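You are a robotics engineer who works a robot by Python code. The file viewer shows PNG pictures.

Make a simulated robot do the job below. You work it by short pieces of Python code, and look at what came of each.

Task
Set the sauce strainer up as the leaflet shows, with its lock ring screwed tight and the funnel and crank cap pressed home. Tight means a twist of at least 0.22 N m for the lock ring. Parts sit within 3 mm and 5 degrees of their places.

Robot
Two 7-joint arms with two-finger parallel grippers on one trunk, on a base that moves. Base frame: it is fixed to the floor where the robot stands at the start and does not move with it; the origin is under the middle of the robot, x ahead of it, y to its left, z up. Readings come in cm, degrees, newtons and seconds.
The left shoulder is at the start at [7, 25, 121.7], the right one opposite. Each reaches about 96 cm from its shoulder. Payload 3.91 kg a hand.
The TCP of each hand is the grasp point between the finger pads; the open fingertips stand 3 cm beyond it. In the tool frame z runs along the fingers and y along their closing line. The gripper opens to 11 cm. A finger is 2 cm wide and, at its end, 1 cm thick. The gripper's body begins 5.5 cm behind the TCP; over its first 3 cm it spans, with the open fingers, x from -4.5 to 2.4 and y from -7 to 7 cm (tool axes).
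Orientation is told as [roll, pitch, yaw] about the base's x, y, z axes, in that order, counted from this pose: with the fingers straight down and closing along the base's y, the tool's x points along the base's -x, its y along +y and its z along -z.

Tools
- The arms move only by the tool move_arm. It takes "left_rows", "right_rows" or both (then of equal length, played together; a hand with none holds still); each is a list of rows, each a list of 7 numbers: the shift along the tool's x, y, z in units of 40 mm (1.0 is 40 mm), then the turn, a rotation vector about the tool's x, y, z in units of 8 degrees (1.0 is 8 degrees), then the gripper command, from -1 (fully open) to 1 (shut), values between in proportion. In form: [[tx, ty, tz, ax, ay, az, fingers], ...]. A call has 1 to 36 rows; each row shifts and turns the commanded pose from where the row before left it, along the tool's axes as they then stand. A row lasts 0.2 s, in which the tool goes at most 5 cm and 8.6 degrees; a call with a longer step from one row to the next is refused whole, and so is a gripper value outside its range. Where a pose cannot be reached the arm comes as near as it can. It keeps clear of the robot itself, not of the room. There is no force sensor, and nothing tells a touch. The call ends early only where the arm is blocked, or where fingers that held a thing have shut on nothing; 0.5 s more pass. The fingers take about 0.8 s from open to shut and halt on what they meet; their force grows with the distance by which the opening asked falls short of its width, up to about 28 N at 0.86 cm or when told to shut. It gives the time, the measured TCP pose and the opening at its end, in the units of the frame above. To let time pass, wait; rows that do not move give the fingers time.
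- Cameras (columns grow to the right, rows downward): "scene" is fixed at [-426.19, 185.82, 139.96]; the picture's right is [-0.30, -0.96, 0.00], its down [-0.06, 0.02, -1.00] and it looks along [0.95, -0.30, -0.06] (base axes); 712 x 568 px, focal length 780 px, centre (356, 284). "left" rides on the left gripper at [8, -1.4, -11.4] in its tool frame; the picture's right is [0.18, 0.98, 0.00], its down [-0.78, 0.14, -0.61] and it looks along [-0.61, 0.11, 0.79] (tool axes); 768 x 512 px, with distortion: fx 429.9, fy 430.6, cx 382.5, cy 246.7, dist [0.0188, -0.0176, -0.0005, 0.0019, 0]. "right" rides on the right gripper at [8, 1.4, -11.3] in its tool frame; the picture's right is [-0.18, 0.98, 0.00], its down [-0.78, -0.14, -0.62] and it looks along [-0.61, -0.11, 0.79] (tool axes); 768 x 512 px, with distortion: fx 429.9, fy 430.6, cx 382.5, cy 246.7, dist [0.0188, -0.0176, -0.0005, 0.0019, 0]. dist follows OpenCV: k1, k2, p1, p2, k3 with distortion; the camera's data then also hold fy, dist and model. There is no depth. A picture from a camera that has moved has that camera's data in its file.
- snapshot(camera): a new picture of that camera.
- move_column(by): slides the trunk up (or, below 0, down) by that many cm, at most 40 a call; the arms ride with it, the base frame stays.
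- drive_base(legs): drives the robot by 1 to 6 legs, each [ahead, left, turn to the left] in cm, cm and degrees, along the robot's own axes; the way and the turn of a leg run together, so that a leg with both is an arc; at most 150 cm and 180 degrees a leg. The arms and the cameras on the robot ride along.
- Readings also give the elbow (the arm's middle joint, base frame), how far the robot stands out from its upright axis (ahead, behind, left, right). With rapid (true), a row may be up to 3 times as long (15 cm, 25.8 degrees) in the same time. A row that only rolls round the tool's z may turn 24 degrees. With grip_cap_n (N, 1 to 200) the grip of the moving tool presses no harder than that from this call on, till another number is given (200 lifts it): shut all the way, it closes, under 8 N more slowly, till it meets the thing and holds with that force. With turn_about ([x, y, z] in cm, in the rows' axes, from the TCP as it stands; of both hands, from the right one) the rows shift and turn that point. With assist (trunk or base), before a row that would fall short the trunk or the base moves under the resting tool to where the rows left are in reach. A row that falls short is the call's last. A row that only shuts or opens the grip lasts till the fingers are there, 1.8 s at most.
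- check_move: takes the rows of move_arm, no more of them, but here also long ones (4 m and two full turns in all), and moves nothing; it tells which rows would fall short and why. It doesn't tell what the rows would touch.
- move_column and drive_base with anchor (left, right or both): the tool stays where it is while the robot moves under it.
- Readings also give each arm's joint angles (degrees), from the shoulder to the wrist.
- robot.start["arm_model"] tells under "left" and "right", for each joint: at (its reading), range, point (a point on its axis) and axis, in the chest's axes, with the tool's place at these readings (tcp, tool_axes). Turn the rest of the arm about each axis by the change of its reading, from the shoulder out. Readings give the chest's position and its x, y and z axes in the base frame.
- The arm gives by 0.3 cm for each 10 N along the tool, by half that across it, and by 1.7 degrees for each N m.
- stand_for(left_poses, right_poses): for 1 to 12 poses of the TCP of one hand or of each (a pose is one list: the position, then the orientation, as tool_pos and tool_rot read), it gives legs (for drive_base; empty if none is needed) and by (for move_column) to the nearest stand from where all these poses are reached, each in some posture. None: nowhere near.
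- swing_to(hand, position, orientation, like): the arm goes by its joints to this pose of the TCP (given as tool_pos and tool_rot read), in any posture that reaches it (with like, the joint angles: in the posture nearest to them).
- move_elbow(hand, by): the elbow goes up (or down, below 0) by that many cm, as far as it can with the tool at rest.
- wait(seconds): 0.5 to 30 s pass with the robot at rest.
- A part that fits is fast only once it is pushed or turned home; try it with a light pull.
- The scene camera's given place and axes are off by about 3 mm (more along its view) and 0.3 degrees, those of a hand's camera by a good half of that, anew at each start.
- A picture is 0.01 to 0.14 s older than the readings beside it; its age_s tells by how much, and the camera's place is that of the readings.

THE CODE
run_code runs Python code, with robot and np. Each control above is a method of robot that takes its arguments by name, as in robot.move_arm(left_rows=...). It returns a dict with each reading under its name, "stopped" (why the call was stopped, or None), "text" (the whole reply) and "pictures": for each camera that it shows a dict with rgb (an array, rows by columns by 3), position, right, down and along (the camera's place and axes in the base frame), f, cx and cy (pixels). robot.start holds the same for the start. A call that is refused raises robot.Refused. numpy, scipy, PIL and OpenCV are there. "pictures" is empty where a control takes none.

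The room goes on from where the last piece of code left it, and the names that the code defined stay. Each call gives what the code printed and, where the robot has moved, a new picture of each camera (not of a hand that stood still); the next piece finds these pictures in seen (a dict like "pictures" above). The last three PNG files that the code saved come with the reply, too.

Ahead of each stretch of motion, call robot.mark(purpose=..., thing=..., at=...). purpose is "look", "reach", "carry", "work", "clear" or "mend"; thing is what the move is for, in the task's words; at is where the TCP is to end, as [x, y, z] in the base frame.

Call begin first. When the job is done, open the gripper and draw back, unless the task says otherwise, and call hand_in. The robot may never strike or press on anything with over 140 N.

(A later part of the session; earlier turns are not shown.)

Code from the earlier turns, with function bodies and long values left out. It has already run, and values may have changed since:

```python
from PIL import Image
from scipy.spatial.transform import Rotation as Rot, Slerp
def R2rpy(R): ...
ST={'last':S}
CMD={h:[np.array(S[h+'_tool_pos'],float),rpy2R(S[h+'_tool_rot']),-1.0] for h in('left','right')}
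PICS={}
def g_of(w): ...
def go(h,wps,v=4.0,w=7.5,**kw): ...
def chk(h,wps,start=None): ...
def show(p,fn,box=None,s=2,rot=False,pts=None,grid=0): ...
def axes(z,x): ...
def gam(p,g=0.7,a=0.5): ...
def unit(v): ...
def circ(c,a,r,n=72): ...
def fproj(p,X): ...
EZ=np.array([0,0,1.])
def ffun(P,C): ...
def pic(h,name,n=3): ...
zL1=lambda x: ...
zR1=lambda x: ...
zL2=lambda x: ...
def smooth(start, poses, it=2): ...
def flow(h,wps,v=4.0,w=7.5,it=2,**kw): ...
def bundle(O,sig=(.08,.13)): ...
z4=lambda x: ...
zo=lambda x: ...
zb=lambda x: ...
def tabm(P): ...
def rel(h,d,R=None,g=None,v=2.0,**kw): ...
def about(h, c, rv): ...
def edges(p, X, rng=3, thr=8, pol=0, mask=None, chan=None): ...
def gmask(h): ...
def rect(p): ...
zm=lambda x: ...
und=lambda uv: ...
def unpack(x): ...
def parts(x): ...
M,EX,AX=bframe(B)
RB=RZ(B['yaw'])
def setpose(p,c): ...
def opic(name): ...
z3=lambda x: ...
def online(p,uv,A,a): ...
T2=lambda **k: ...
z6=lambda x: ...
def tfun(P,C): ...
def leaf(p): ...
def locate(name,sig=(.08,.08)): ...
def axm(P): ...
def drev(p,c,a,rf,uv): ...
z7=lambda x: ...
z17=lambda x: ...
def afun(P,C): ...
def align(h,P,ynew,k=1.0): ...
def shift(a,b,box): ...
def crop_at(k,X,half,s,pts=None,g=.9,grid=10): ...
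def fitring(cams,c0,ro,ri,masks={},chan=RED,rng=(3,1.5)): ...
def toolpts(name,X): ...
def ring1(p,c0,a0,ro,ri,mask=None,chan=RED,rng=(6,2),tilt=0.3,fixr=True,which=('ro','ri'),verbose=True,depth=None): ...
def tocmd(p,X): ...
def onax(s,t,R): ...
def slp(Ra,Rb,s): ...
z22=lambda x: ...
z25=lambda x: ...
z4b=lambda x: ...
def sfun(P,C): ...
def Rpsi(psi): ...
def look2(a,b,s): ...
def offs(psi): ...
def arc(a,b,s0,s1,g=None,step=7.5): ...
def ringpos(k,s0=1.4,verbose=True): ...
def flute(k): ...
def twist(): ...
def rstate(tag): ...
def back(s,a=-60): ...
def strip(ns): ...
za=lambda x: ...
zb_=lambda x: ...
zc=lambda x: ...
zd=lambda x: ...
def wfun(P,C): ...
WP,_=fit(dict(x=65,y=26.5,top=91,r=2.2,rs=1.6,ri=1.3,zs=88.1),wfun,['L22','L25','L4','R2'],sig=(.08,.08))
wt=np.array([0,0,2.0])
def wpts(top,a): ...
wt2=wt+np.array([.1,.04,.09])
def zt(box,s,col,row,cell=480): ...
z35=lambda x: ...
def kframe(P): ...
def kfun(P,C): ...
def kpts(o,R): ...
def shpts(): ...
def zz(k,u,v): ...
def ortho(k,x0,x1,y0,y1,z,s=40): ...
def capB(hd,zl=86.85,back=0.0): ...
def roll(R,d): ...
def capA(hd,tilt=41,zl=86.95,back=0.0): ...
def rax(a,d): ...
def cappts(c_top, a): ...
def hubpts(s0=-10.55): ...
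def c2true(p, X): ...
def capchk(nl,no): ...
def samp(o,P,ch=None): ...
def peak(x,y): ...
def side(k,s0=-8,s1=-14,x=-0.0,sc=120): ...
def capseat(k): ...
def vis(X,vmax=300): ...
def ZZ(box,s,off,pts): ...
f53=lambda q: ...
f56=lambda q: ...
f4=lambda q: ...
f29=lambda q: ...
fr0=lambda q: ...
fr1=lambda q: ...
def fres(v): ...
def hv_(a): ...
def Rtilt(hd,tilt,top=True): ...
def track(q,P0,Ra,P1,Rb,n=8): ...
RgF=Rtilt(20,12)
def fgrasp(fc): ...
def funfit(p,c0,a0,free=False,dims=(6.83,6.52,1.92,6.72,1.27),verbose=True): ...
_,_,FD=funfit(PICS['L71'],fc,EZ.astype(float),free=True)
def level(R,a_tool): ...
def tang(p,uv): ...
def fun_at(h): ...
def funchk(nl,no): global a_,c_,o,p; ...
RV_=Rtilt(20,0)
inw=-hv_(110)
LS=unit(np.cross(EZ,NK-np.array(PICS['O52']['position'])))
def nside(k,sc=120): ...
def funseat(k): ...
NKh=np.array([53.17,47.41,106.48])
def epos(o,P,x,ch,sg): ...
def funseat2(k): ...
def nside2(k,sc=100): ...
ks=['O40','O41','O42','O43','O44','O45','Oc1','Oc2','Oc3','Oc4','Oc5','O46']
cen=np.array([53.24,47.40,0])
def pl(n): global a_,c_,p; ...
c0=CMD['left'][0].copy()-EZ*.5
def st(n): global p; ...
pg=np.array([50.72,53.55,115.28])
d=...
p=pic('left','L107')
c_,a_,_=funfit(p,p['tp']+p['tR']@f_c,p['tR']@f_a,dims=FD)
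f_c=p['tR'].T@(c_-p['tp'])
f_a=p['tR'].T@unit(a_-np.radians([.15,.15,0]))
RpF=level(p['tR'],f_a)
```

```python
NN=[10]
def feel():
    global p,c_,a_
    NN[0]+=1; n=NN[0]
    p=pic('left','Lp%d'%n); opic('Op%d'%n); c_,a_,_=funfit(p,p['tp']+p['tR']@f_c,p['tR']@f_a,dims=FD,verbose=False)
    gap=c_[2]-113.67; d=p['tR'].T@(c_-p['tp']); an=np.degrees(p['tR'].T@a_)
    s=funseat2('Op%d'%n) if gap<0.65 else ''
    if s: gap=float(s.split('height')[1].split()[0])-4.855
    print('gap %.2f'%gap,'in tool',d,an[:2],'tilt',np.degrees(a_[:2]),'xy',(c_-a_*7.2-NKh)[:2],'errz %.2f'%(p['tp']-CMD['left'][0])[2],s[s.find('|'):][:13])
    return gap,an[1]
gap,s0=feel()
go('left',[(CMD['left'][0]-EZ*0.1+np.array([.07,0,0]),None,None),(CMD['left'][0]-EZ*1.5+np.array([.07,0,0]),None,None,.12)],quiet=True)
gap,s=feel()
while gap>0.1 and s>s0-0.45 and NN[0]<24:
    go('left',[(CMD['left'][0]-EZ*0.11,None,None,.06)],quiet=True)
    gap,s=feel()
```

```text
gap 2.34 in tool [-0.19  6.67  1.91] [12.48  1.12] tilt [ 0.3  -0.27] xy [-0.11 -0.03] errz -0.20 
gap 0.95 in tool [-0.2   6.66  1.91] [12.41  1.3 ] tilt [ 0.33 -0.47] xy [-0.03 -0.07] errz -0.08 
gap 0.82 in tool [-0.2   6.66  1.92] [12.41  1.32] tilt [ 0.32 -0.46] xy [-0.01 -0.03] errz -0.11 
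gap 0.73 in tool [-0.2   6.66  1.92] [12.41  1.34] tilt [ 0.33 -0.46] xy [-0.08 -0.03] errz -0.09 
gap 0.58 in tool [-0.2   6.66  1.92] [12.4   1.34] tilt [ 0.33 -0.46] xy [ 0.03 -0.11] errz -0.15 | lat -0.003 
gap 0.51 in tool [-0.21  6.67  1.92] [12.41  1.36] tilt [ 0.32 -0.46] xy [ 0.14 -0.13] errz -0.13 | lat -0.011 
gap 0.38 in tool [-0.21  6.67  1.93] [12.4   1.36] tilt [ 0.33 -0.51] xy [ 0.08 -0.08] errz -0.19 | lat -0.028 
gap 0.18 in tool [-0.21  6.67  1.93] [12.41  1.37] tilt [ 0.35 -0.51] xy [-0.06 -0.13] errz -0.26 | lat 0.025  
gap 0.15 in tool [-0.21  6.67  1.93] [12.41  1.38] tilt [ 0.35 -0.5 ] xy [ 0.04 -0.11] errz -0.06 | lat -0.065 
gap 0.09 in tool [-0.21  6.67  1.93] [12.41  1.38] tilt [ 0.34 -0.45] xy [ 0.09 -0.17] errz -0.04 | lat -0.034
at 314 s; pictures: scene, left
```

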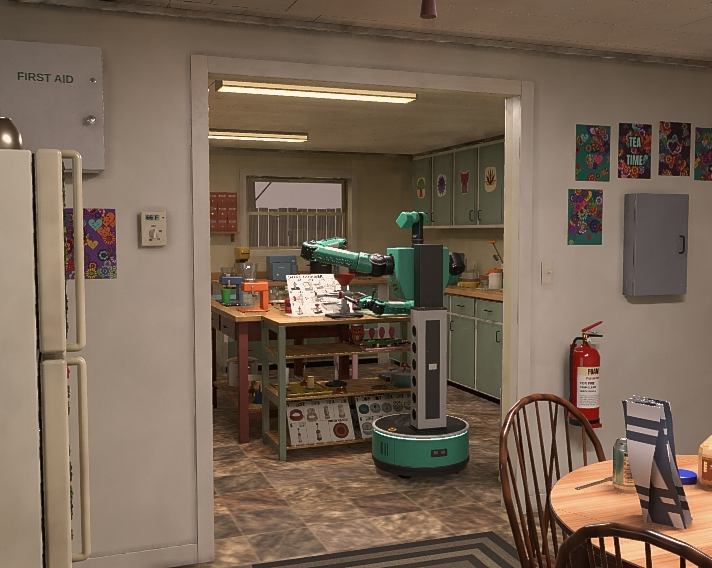

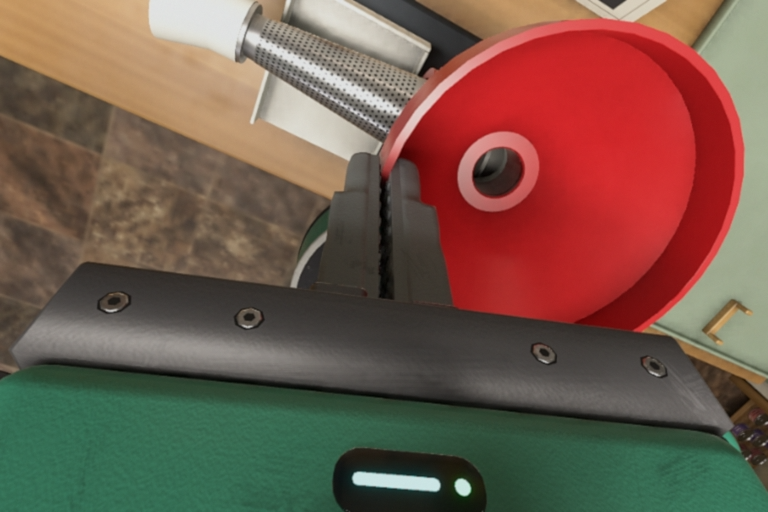

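```python
def cap3(k):
    o=PICS[k]; Gc=(0,1,0)
    def ax(s0,zs,sg,ch=Gc,w=.3):
        s=np.arange(s0-w,s0+w,.005); return epos(o,M+s[:,None,None]*AX+np.array(zs)[None,:,None]*EZ,s,ch,sg)
    col=ax(-5.3,np.linspace(-7.2,-5.8,14),-1,w=.8)
    arm=ax(-9.85,np.linspace(-2.6,-1.7,10),-1,w=.35)
    hub=ax(-10.5,np.linspace(-1.2,-.95,6),-1,w=.25)
    s=np.arange(-12.85,-11.7,.005); y=samp(o,M+s[:,None,None]*AX+np.linspace(.5,.75,10)[None,:,None]*EZ,Gc).mean(1)
    yy=np.minimum(np.roll(y,24),np.roll(y,-24))-y; yy[:24]=0; yy[-24:]=0; g=peak(s,yy)
    return '%s col %.3f | arm %.3f hub %.3f groove %.3f  groove-hub %.3f'%(k,col,arm-col,hub-col,g-col,g-hub)
for k in ['O39']+ks+['O47','O60','Op20']: print(cap3(k))
def side2(k,sc=70):
    s=np.linspace(-3,-13.5,int(10.5*sc)); z=np.linspace(3,-9,12*sc)
    P=M+s[None,:,None]*AX+z[:,None,None]*EZ
    return np.clip(np.stack([samp(PICS[k],P,c) for c in np.eye(3)],2),0,255).astype(np.uint8)
Image.fromarray(np.hstack([side2('O43'),side2('Op20')])).save('a.png')
print(funseat2('O64'),funseat2('O56'))
print(ST['last']['text'])
print(robot.start['text'][:3000])
```

```text
O39 col -5.161 | arm -4.624 hub -5.240 groove -6.748  groove-hub -1.507
O40 col -5.228 | arm -4.630 hub -5.254 groove -6.695  groove-hub -1.442
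O41 col -5.197 | arm -4.614 hub -5.239 groove -7.468  groove-hub -2.229
O42 col -5.176 | arm -4.590 hub -5.279 groove -6.770  groove-hub -1.491
O43 col -5.225 | arm -4.596 hub -5.242 groove -6.776  groove-hub -1.535
O44 col -5.100 | arm -4.593 hub -5.256 groove -7.419  groove-hub -2.163
O45 col -5.189 | arm -4.594 hub -5.253 groove -7.073  groove-hub -1.821
Oc1 col -5.172 | arm -4.595 hub -5.256 groove -6.952  groove-hub -1.697
Oc2 col -5.143 | arm -4.578 hub -5.258 groove -6.896  groove-hub -1.638
Oc3 col -5.046 | arm -4.576 hub -5.269 groove -6.859  groove-hub -1.591
Oc4 col -5.028 | arm -4.577 hub -5.272 groove -6.794  groove-hub -1.522
Oc5 col -5.229 | arm -4.672 hub -5.324 groove -6.880  groove-hub -1.556
O46 col -5.137 | arm -4.672 hub -5.322 groove -6.862  groove-hub -1.540
O47 col -5.201 | arm -4.675 hub -5.320 groove -6.872  groove-hub -1.552
O60 col -5.212 | arm -4.672 hub -5.316 groove -6.864  groove-hub -1.549
Op20 col -5.191 | arm -4.680 hub -5.324 groove -6.874  groove-hub -1.550
O64 neck 0.002 ref -4.189 | lat -0.033  height 5.262  L-R 0.111  R2 5.240 O56 neck 0.019 ref -4.181 | lat 0.054  height 5.282  L-R -0.045  R2 5.311
time: 313.6
left_tool_pos: [50.79, 53.33, 115.64]
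left_tool_rot: [0.8, 12.4, -159.7]
left_opening: 0.21
left_joint angles: [125.4, 70.1, -110.1, 118.2, 95.3, -90.7, -113.5]
left_elbow: [19.88, 77.48, 129.86]
right_tool_pos: [34.32, 46.12, 100.64]
right_tool_rot: [152.2, 69.7, 8.5]
right_opening: 11.01
right_joint angles: [45.2, -11.8, -104.4, 99.1, -61.3, -76.6, -99.8]
right_elbow: [34.13, 0.85, 93.77]
left joints allow a turn about the tool's z of: [50.0, -280.0]
trunk travel left (down, up): [-65.0, 29.0]
robot x, y, heading: [-0.09, 15.86, -0.0]
stands out: [57.6, 29.0, 70.1, 31.7]
chest position: [0.39, 15.83, 121.37]
chest axes: [[1.0, -0.0002, -0.0029], [0.0002, 1.0, -0.0024], [0.0029, 0.0024, 1.0]]
time: 0.0
left_tool_pos: [41.43, 41.6, 126.89]
left_tool_rot: [-0.1, 0.0, 0.2]
left_opening: 10.99
left_joint angles: [-0.4, 119.5, 21.5, 114.6, 125.3, -94.4, 31.9]
left_elbow: [8.9, 59.47, 142.05]
right_tool_pos: [49.88, -4.88, 121.03]
right_tool_rot: [0.0, 0.0, 0.0]
right_opening: 11.01
right_joint angles: [113.0, 26.0, -89.3, 104.3, -67.3, 95.2, -100.6]
right_elbow: [40.92, -40.95, 136.17]
trunk travel left (down, up): [-65.2, 28.8]
robot x, y, heading: [-0.1, -0.12, 0.0]
stands out: [54.4, 29.0, 68.3, 47.0]
chest position: [0.31, 0.19, 121.64]
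chest axes: [[1.0, 0.0, -0.0031], [0.0, 1.0, -0.0012], [0.0031, 0.0012, 1.0]]
at 314 s; pictures: a.png
```

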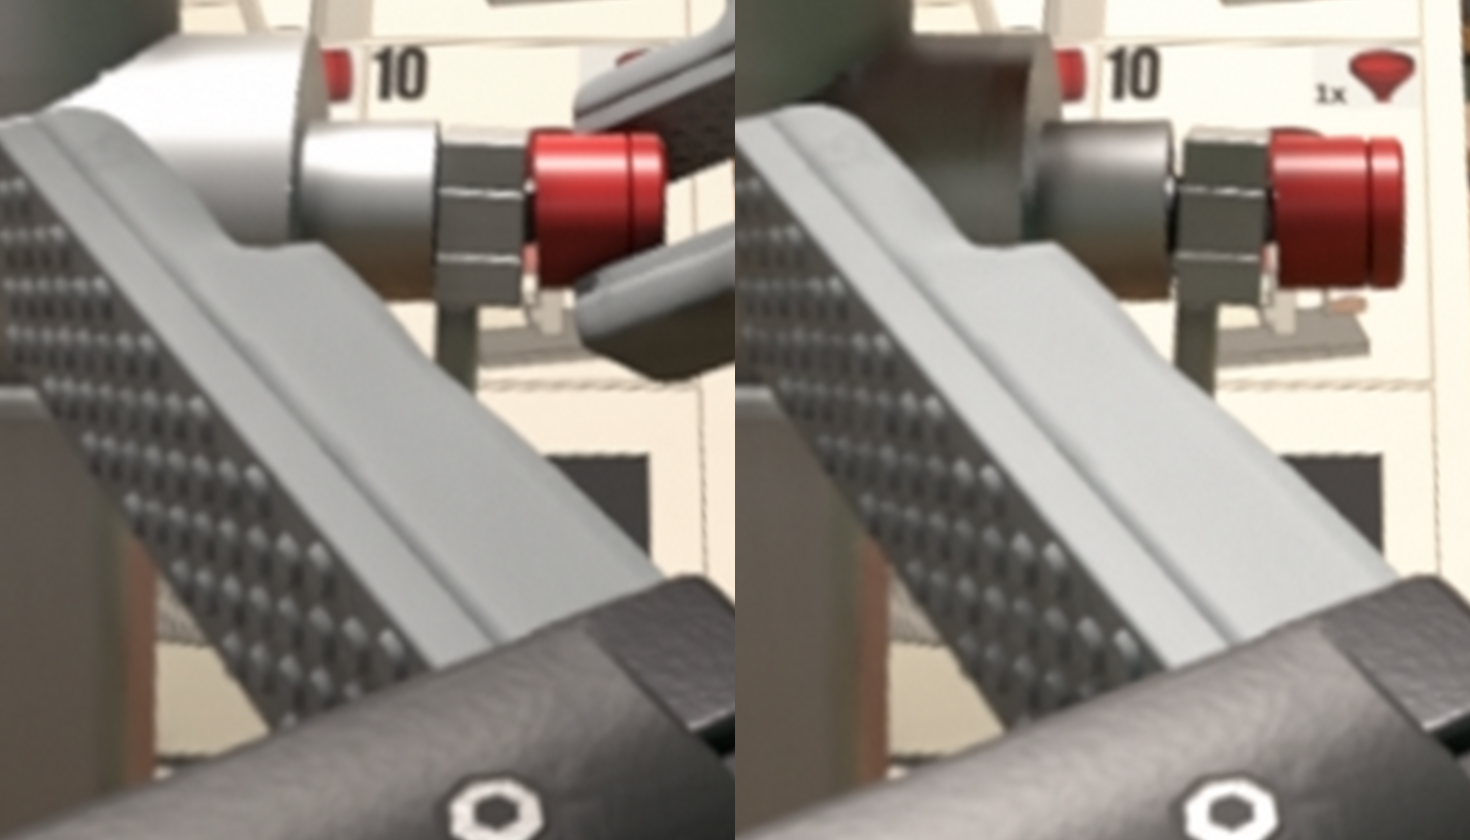

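```python
def cap4(k):
    o=PICS[k]; Gc=(0,1,0); col=float(cap3(k).split('col')[1].split()[0])+5.19; g=float(cap3(k).split('groove')[1].split()[0])-5.19+col
    def zz_(z0,ss,sg,ch=Gc,w=.22):
        z=np.arange(z0-w,z0+w,.005); return epos(o,M+np.array(ss)[None,:,None]*AX+z[:,None,None]*EZ,z,ch,sg)
    def zl(z0,ss,w=.2,ch=Gc):
        z=np.arange(z0-w,z0+w,.005); y=samp(o,M+np.array(ss)[None,:,None]*AX+z[:,None,None]*EZ,ch).mean(1); y=np.clip(y-(y.max()+y.min())/2,0,None); return (z*y).sum()/y.sum()
    b=zz_(-1.28,np.linspace(-9.1,-8.8,10)+col,-1)
    h1=zl(.26,np.linspace(-10.35,-9.6,20)+col); h2=zl(-.68,np.linspace(-10.35,-9.6,20)+col)
    cb=zz_(-1.1,np.linspace(g+1.0,g+1.2,8),-1); hl=zl(.68,np.linspace(g+.2,g+1.1,20),w=.35)
    return '%s bearing %.3f hub %.3f capbottom %.3f caphighlight %.3f | cap-hub %.3f %.3f'%(k,b,(h1+h2)/2-b,cb-b,hl-b,cb-(h1+h2)/2,hl-(h1+h2)/2)
for k in ['O39']+ks+['O47','O60','Op20']: print(cap4(k))
```

```text
O39 bearing -1.321 hub 1.081 capbottom 0.403 caphighlight 1.718 | cap-hub -0.678 0.637
O40 bearing -1.242 hub 1.085 capbottom 0.339 caphighlight 1.615 | cap-hub -0.746 0.530
O41 bearing -1.312 hub 1.075 capbottom 0.167 caphighlight 1.964 | cap-hub -0.908 0.889
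O42 bearing -1.323 hub 1.085 capbottom 0.174 caphighlight 1.985 | cap-hub -0.911 0.899
O43 bearing -1.312 hub 1.081 capbottom 0.172 caphighlight 1.979 | cap-hub -0.909 0.897
O44 bearing -1.319 hub 1.094 capbottom 0.227 caphighlight 2.032 | cap-hub -0.867 0.938
O45 bearing -1.313 hub 1.111 capbottom 0.188 caphighlight 1.986 | cap-hub -0.923 0.874
Oc1 bearing -1.313 hub 1.108 capbottom 0.167 caphighlight 1.965 | cap-hub -0.941 0.857
Oc2 bearing -1.321 hub 1.109 capbottom 0.165 caphighlight 1.966 | cap-hub -0.944 0.857
Oc3 bearing -1.339 hub 1.117 capbottom 0.185 caphighlight 1.988 | cap-hub -0.932 0.871
Oc4 bearing -1.353 hub 1.147 capbottom 0.216 caphighlight 2.020 | cap-hub -0.931 0.873
Oc5 bearing -1.294 hub 1.145 capbottom 0.206 caphighlight 2.015 | cap-hub -0.938 0.870
O46 bearing -1.335 hub 1.114 capbottom 0.174 caphighlight 1.980 | cap-hub -0.939 0.866
O47 bearing -1.309 hub 1.115 capbottom 0.171 caphighlight 1.980 | cap-hub -0.944 0.865
O60 bearing -1.322 hub 1.109 capbottom 0.175 caphighlight 1.979 | cap-hub -0.934 0.870
Op20 bearing -1.308 hub 1.106 capbottom 0.169 caphighlight 1.979 | cap-hub -0.937 0.872
at 314 s; pictures: none, as the robot has not moved
```

```python
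for d_ in (0.12,0.06,0.06):
    go('left',[(CMD['left'][0]+EZ*d_-inw*0.01,None,None,.06),(None,None,None)],quiet=True)
    gap,s=feel()
    if gap>0.3 or abs(s-1.38)>.3: break
```

```text
gap 0.15 in tool [-0.21  6.67  1.93] [12.41  1.41] tilt [ 0.33 -0.45] xy [-0.08 -0.05] errz -0.06 | lat -0.009 
gap 0.21 in tool [-0.21  6.67  1.93] [12.41  1.41] tilt [ 0.34 -0.58] xy [-0.06  0.01] errz -0.12 | lat -0.009 
gap 0.33 in tool [-0.21  6.67  1.93] [12.41  1.42] tilt [ 0.34 -0.56] xy [ 0.05 -0.08] errz -0.15 | lat -0.022
at 316 s; pictures: scene
```

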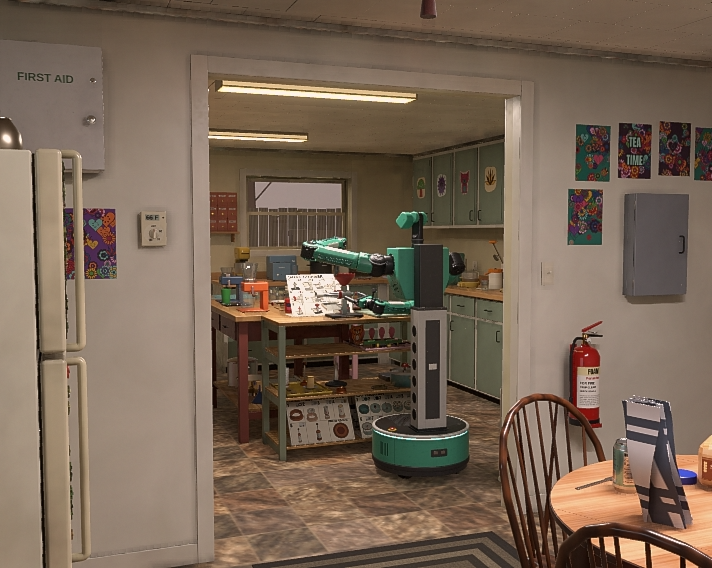

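```python
f_c=p['tR'].T@(c_-p['tp']); f_a=p['tR'].T@unit(a_-np.radians([.17,.15,0]))
CMD['left'][0]=p['tp'].copy();CMD['left'][1]=p['tR'].copy(); RpF=level(p['tR'],f_a)
wps=[(fun_at(0.3),RpF,None,.8),(fun_at(13.0),RpF,None,2.6),(None,None,None),(None,None,None),(fun_at(2.5)+inw*.1,RpF,None,2.6),(fun_at(0.6)+inw*.1,RpF,None,.7)]
r=chk('left',wps); print(r['text'])
if 'every row is in reach' in r:
    go('left',wps)
    funchk('L109','O79')
```

```text
every row is in reach
every row is in reach
t 320.1 stopped None
left [ 50.63  53.59 118.25] [   1.8   11.9 -159.4] open 0.21 err [-0.07  0.04  0.01] [-0.38  0.28  0.06] q [128.2, 69.8, -109.5, 116.6, 98.4, -92.5, -114.6]
[65, 92, 61] rms 0.4 c [ 53.1   47.41 116.54] tilt [0.42 0.56] [6.83 6.51 1.92 7.07 1.29]
tip-neck [-0.14 -0.09  0.66]
at 320 s; pictures: scene, left, a.png
```

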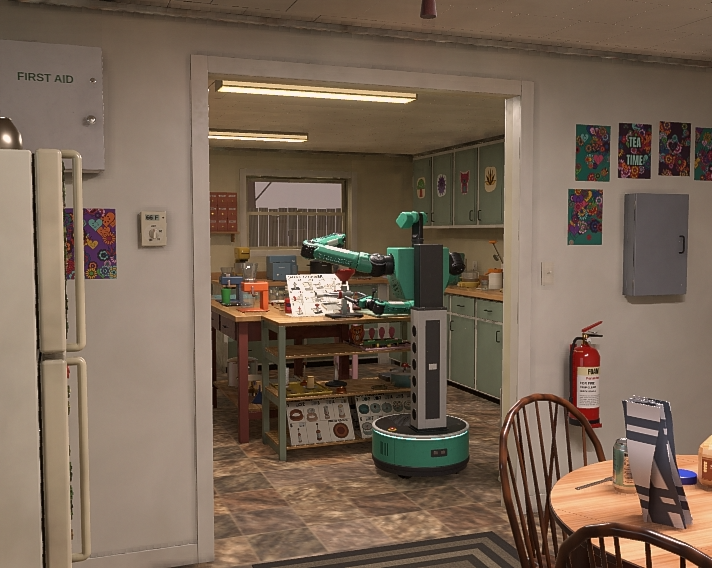

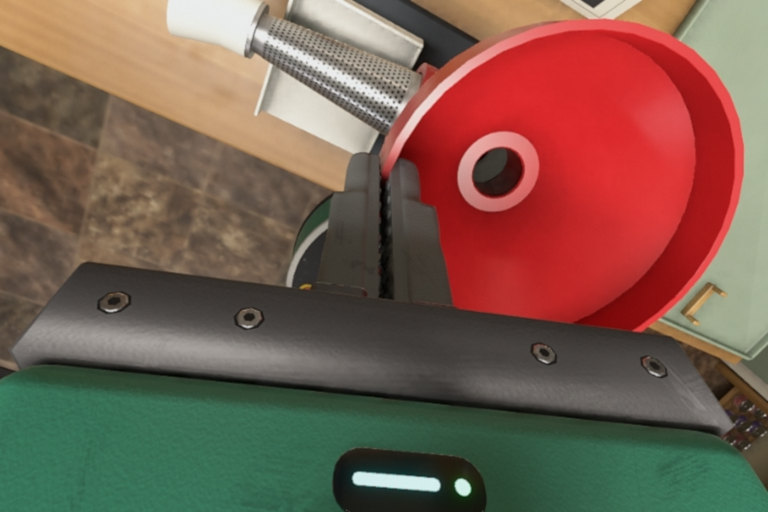

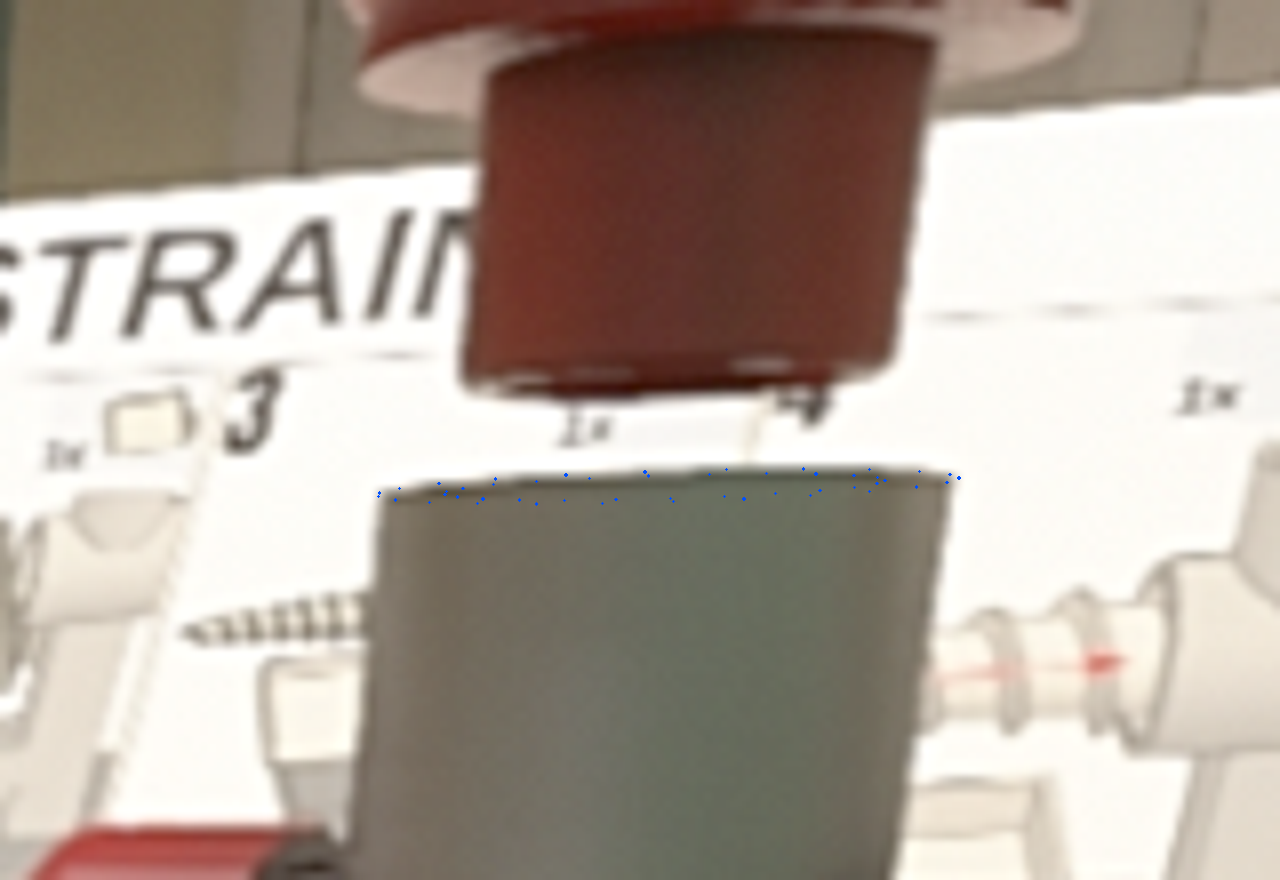

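```python
c0=CMD['left'][0]+np.array([.10,.05,0])
go('left',[(c0-EZ*0.25,None,None),(c0-EZ*1.3,None,None,.3)],quiet=True)
gap,s0=feel()
if s0>1.0:
    go('left',[(CMD['left'][0]-EZ*(gap-0.6),None,None,.25)],quiet=True)
    gap,s=feel(); n0=NN[0]
    while gap>0.12 and s>s0-0.4 and NN[0]<n0+5:
        go('left',[(CMD['left'][0]-EZ*0.15,None,None,.08)],quiet=True)
        gap,s=feel()
```

```text
gap 1.49 in tool [-0.22  6.67  1.93] [12.48  1.36] tilt [0.4  0.61] xy [ 0.01 -0.03] errz -0.06 
gap 0.69 in tool [-0.22  6.67  1.93] [12.48  1.42] tilt [0.54 0.5 ] xy [0.08 0.01] errz 0.04 
gap 0.57 in tool [-0.22  6.67  1.94] [12.46  1.48] tilt [0.47 0.47] xy [0.01 0.03] errz -0.01 | lat 0.031  
gap 0.47 in tool [-0.22  6.67  1.94] [12.47  1.47] tilt [0.48 0.46] xy [-0.03 -0.04] errz 0.10 | lat -0.021 
gap 0.30 in tool [-0.22  6.67  1.94] [12.48  1.48] tilt [0.59 0.49] xy [-0.08  0.07] errz 0.10 | lat 0.040  
gap 0.09 in tool [-0.22  6.67  1.94] [12.48  1.47] tilt [0.47 0.43] xy [0.04 0.01] errz 0.06 | lat 0.015
at 326 s; pictures: scene, left
```

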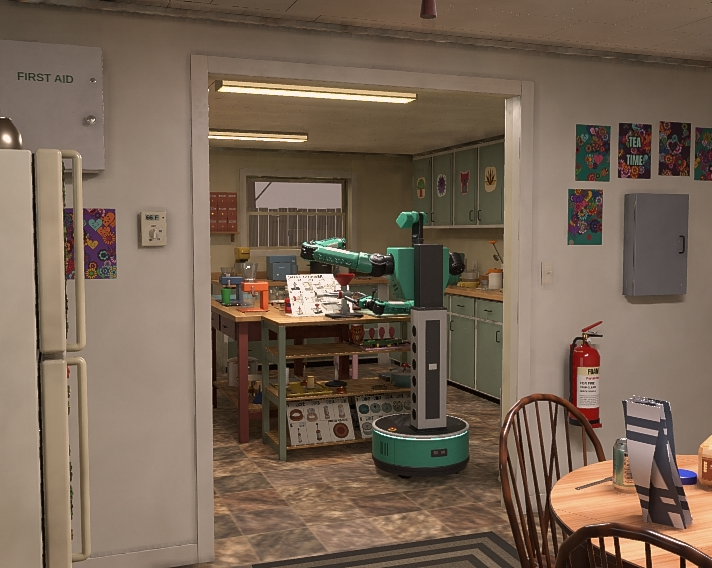

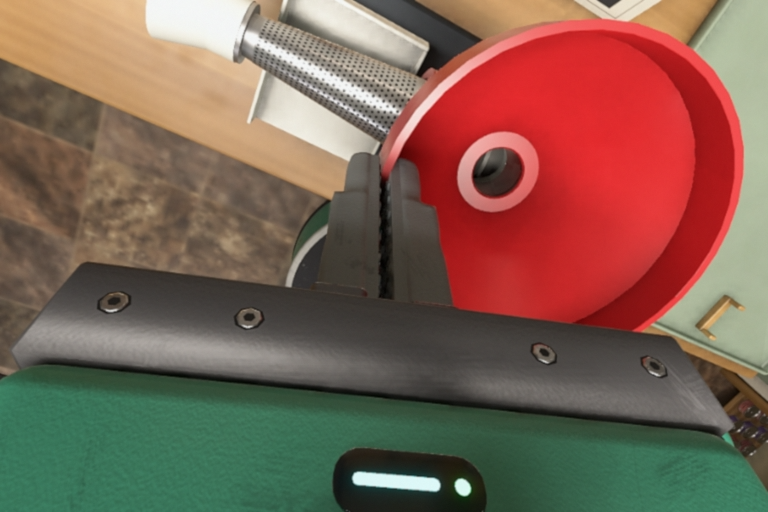

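```python
def spin(deg,up):
    P0,R0_=CMD['left'][0].copy(),CMD['left'][1].copy(); cc=P0+R0_@f_c
    n=max(2,int(np.ceil(abs(deg)/4))); w=[(P0+EZ*up*.5,None,None)]
    for s in np.linspace(0,1,n+1)[1:]:
        Q=rax(EZ,deg*s); w.append((cc+Q@(P0-cc)+EZ*up,Q@R0_,None))
    go('left',w,quiet=True)
def tryyaw(deg):
    global gap,s
    spin(deg,0.7-gap); gap,s0=feel()
    go('left',[(CMD['left'][0]-EZ*(gap-0.1),None,None,.15)],quiet=True); gap,s=feel()
    return s-s0
print(tryyaw(-12))
```

```text
gap 0.72 in tool [-0.22  6.67  1.94] [12.53  1.52] tilt [0.18 0.53] xy [ 0.05 -0.02] errz -0.03 | lat 0.013  
gap 0.07 in tool [-0.23  6.67  1.95] [12.5  1.6] tilt [0.17 0.42] xy [0.12 0.01] errz 0.07 | lat -0.032 
0.0721903049252326
at 328 s; pictures: scene, left
```

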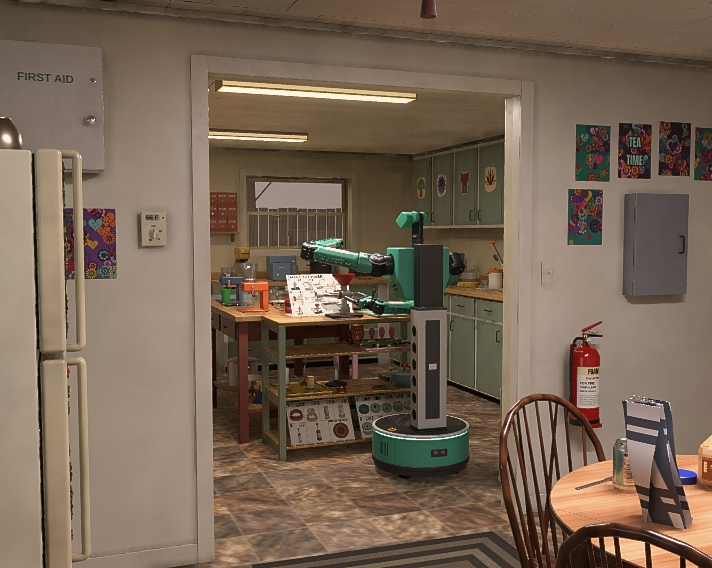

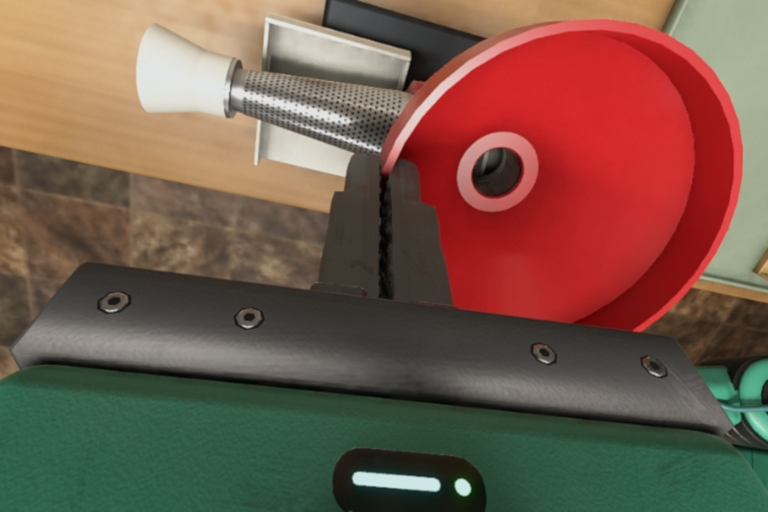

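```python
for d_ in (-15,-15):
    ds=tryyaw(d_); print(ds,ST['last']['left_joint angles'],ST['last']['stopped'])
    if ds<-0.35 or s<0.9 or gap>0.22: break
```

```text
gap 0.81 in tool [-0.23  6.66  1.93] [12.46  1.61] tilt [0.4  0.27] xy [-0.03 -0.17] errz 0.12 
gap 0.04 in tool [-0.23  6.66  1.93] [12.44  1.57] tilt [0.42 0.23] xy [-0.1  -0.07] errz 0.01 | lat -0.009 
-0.03423403885669174 [122.3, 69.8, -108.7, 111.8, 99.0, -85.8, -146.0] None
gap 0.61 in tool [-0.25  6.65  1.91] [12.43  1.56] tilt [-0.08  0.24] xy [-0.02  0.08] errz -0.02 | lat -0.029 
gap 0.18 in tool [-0.23  6.65  1.91] [12.44  1.53] tilt [-0.02  0.32] xy [-0.06 -0.04] errz -0.01 | lat -0.031 
-0.0323859110440341 [121.4, 68.0, -108.7, 108.0, 101.9, -83.9, -163.1] None
at 334 s; pictures: scene, left
```

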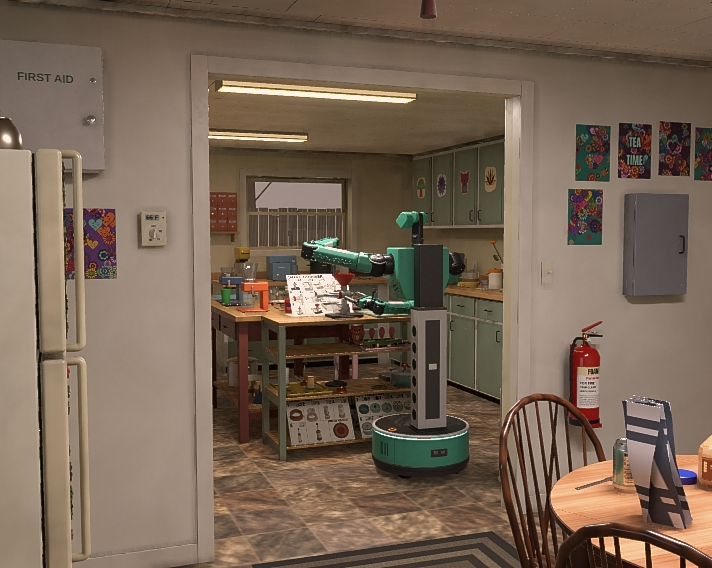

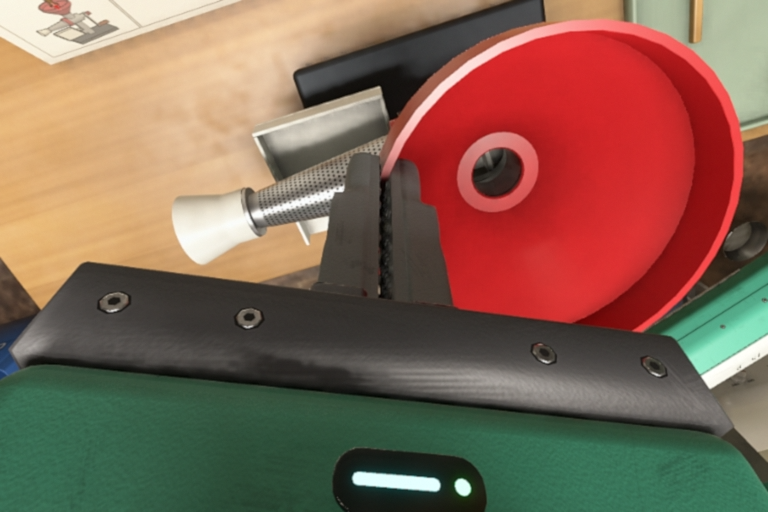

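```python
for k in ('L48','L49','L50','L51'):
    q=PICS[k]; print(k,RB.T@(q['tp']-M),RB.T@(q['cmd'][0]-M),R2rpy(q['tR']))
print(WP if isinstance(WP,dict) else None,wt,wt2)
def side3(k,sc=110,s0=17,s1=9.6):
    s=np.linspace(s0,s1,int((s0-s1)*sc)); z=np.linspace(2.4,-2.4,int(4.8*sc))
    P=M+s[None,:,None]*AX+z[:,None,None]*EZ
    return np.clip(np.stack([samp(PICS[k],P,c) for c in np.eye(3)],2),0,255).astype(np.uint8)
def top3(k,sc=110,s0=17,s1=9.6):
    s=np.linspace(s0,s1,int((s0-s1)*sc)); z=np.linspace(2.4,-2.4,int(4.8*sc))
    P=M+s[None,:,None]*AX+z[:,None,None]*EX
    return np.clip(np.stack([samp(PICS[k],P,c) for c in np.eye(3)],2),0,255).astype(np.uint8)
print(NN)
Image.fromarray(np.vstack([np.hstack([side3('O29'),side3('O30')]),np.hstack([side3('O31'),side3('O32')]),np.hstack([side3('O33'),side3('Op%d'%NN[0])])])).save('a.png')
Image.fromarray(np.hstack([top3('Lp%d'%(NN[0]-4)),top3('Lp%d'%(NN[0]-2))])).save('b.png')
show(gam(PICS['L51']),'c.png',s=2)
```

```text
L48 [-0.04 18.8   1.42] [-0.04 19.01  1.7 ] [ -0.13 -44.82 -86.09]
L49 [ 0.01 16.85  1.49] [-0.04 16.96  1.7 ] [ -0.27 -44.8  -85.99]
L50 [ 0.05 16.69  1.55] [-0.04 16.46  1.65] [ -0.11 -44.79 -86.36]
L51 [-0.05 16.55  1.47] [-0.04 16.61  1.65] [ -0.48 -45.1  -85.78]
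{'x': np.float64(64.36223316416122), 'y': np.float64(26.361460109933784), 'top': np.float64(90.79373474227599), 'r': np.float64(2.420999507915471), 'rs': np.float64(1.6823937239365523), 'ri': np.float64(1.2893870195982449), 'zs': np.float64(87.9556597673485)} [0. 0. 2.] [0.1  0.04 2.09]
[35]
at 334 s; pictures: a.png, b.png, c.png
```

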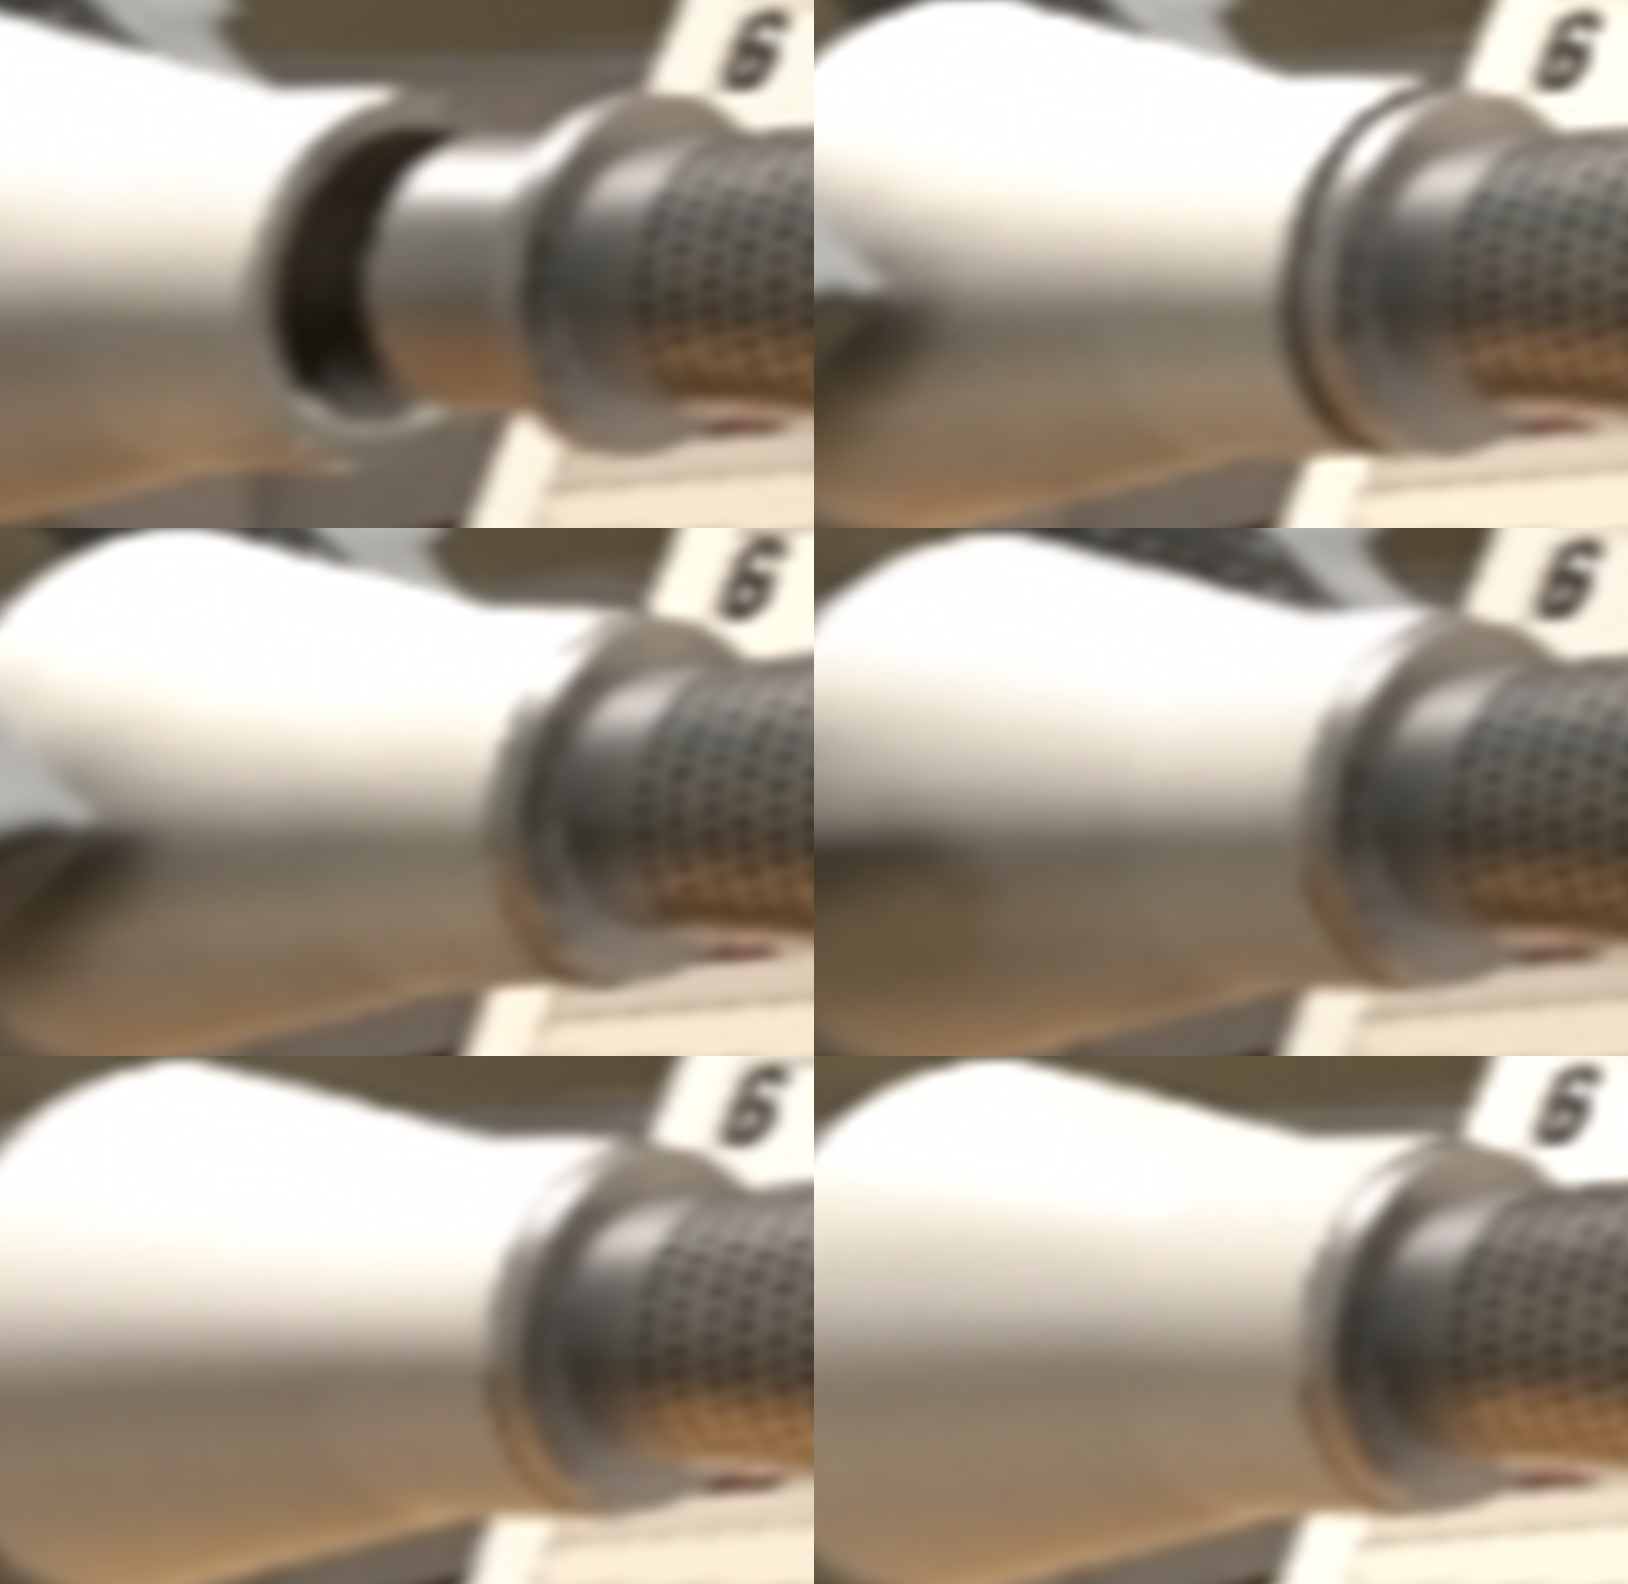

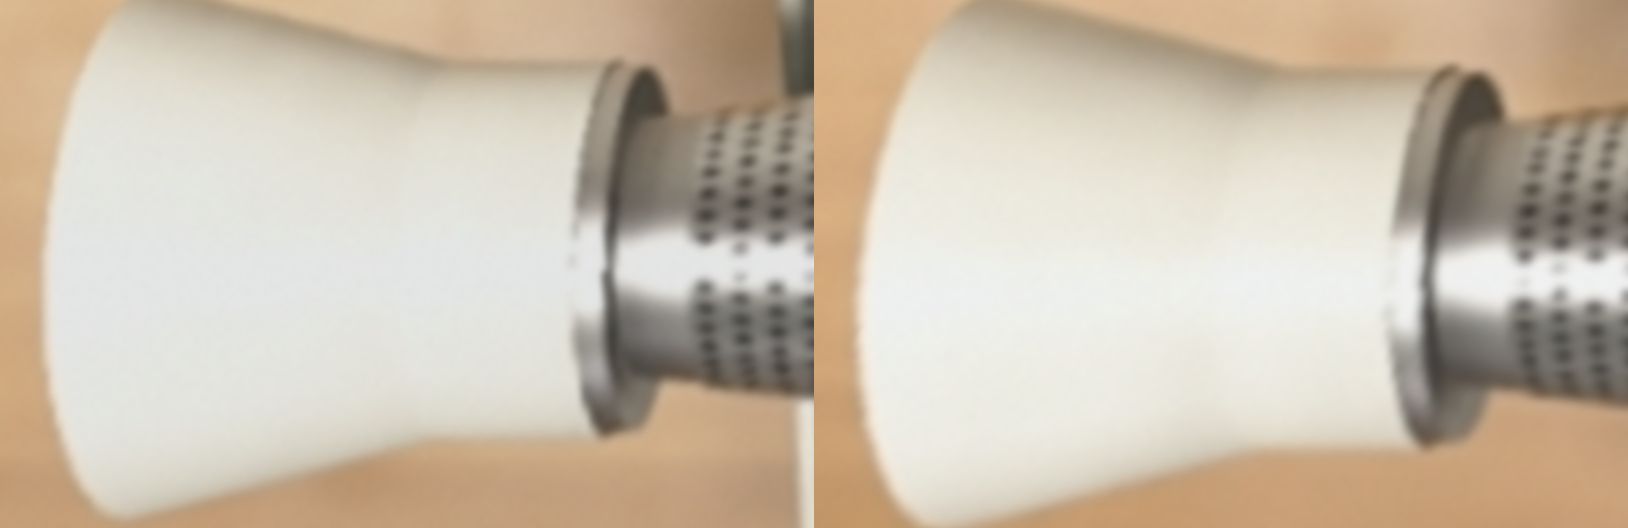

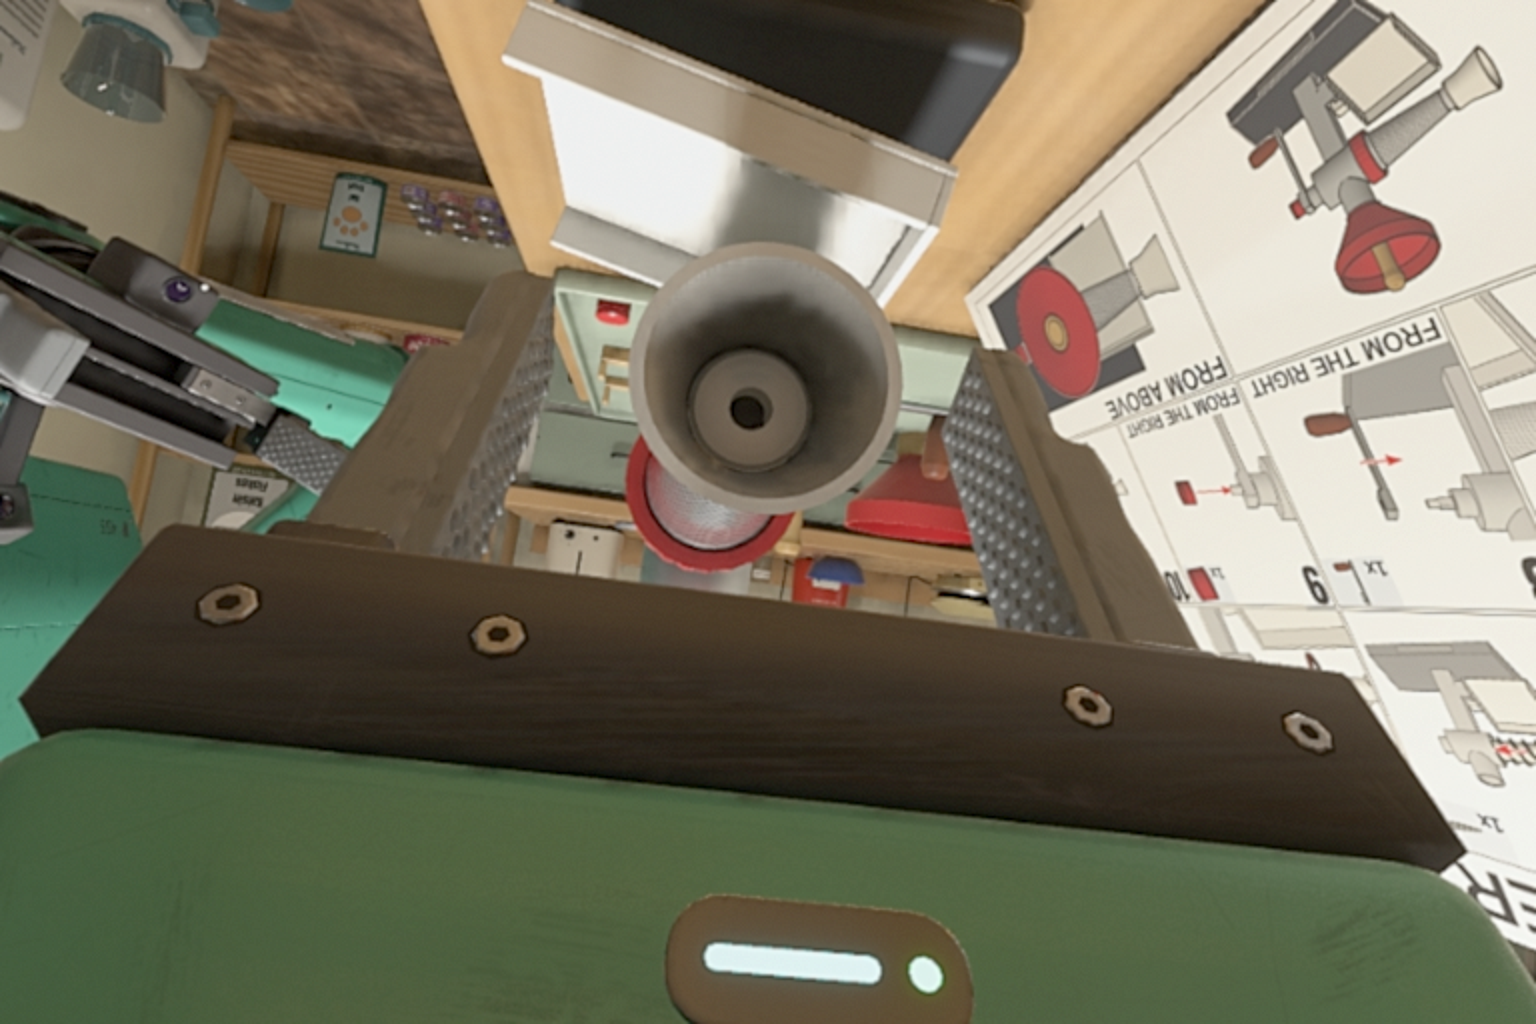

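```python
c0=CMD['left'][0].copy(); Rc0=CMD['left'][1].copy()
RW=axes(-EZ,AX); pw=M+AX*17.9+EZ*1.2
wps=[(c0+EZ*2.5,None,None,2.5),(c0+EZ*3.5+AX*2.5,slp(Rc0,RW,.08),None,3),(pw+EZ*11,slp(Rc0,RW,.8),g_of(3.5)),(pw+EZ*5,RW,None,3),(pw,RW,None,1.8)]
r=chk('left',wps+[(pw-AX*1.8,None,None)]); print(r['text'],np.degrees(Rot.from_matrix(Rc0.T@RW).as_rotvec()))
if 'every row is in reach' in r:
    robot.mark(purpose='carry',thing='hopper',at=list(map(float,c0-EZ*.18)))
    go('left',[(c0-EZ*0.18,None,None,.1)],quiet=True)
    robot.mark(purpose='clear',thing='hopper',at=list(map(float,c0+EZ*3)))
    go('left',[(None,None,g_of(1.9))],quiet=True); feel()
    robot.mark(purpose='reach',thing='funnel',at=list(map(float,pw-AX*1.0)))
    go('left',wps)
    p=pic('left','L110'); opic('O80'); print(funseat2('O80'),RB.T@(p['tp']-M))
    show(gam(p),'a.png',box=(260,100,520,330),s=4,pts=fproj(p,circ(M+AX*15.85,AX,2.42,40)))
    show(gam(PICS['O80']),'b.png',box=(230,20,450,220),s=4)
```

```text
every row is in reach
every row is in reach [  13.36   -6.28 -115.09]
gap 0.00 in tool [-0.23  6.6   1.87] [12.33  1.87] tilt [0.18 0.07] xy [-0.08  0.09] errz 0.05 | lat 0.021  
t 339.8 stopped None
left [ 51.64  68.46 102.18] [ -0.2  -0.3 -86.2] open 3.52 err [-0.03 -0.23 -0.02] [-0.31  0.18 -0.14] q [114.9, 78.7, -118.7, 100.6, 94.1, -84.9, -65.6]
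O80 neck 0.004 ref -4.206 | lat 0.025  height 4.897  L-R -0.067  R2 4.966 [ 0.   17.79  1.31]
at 340 s; pictures: scene, left, a.png, b.png
```

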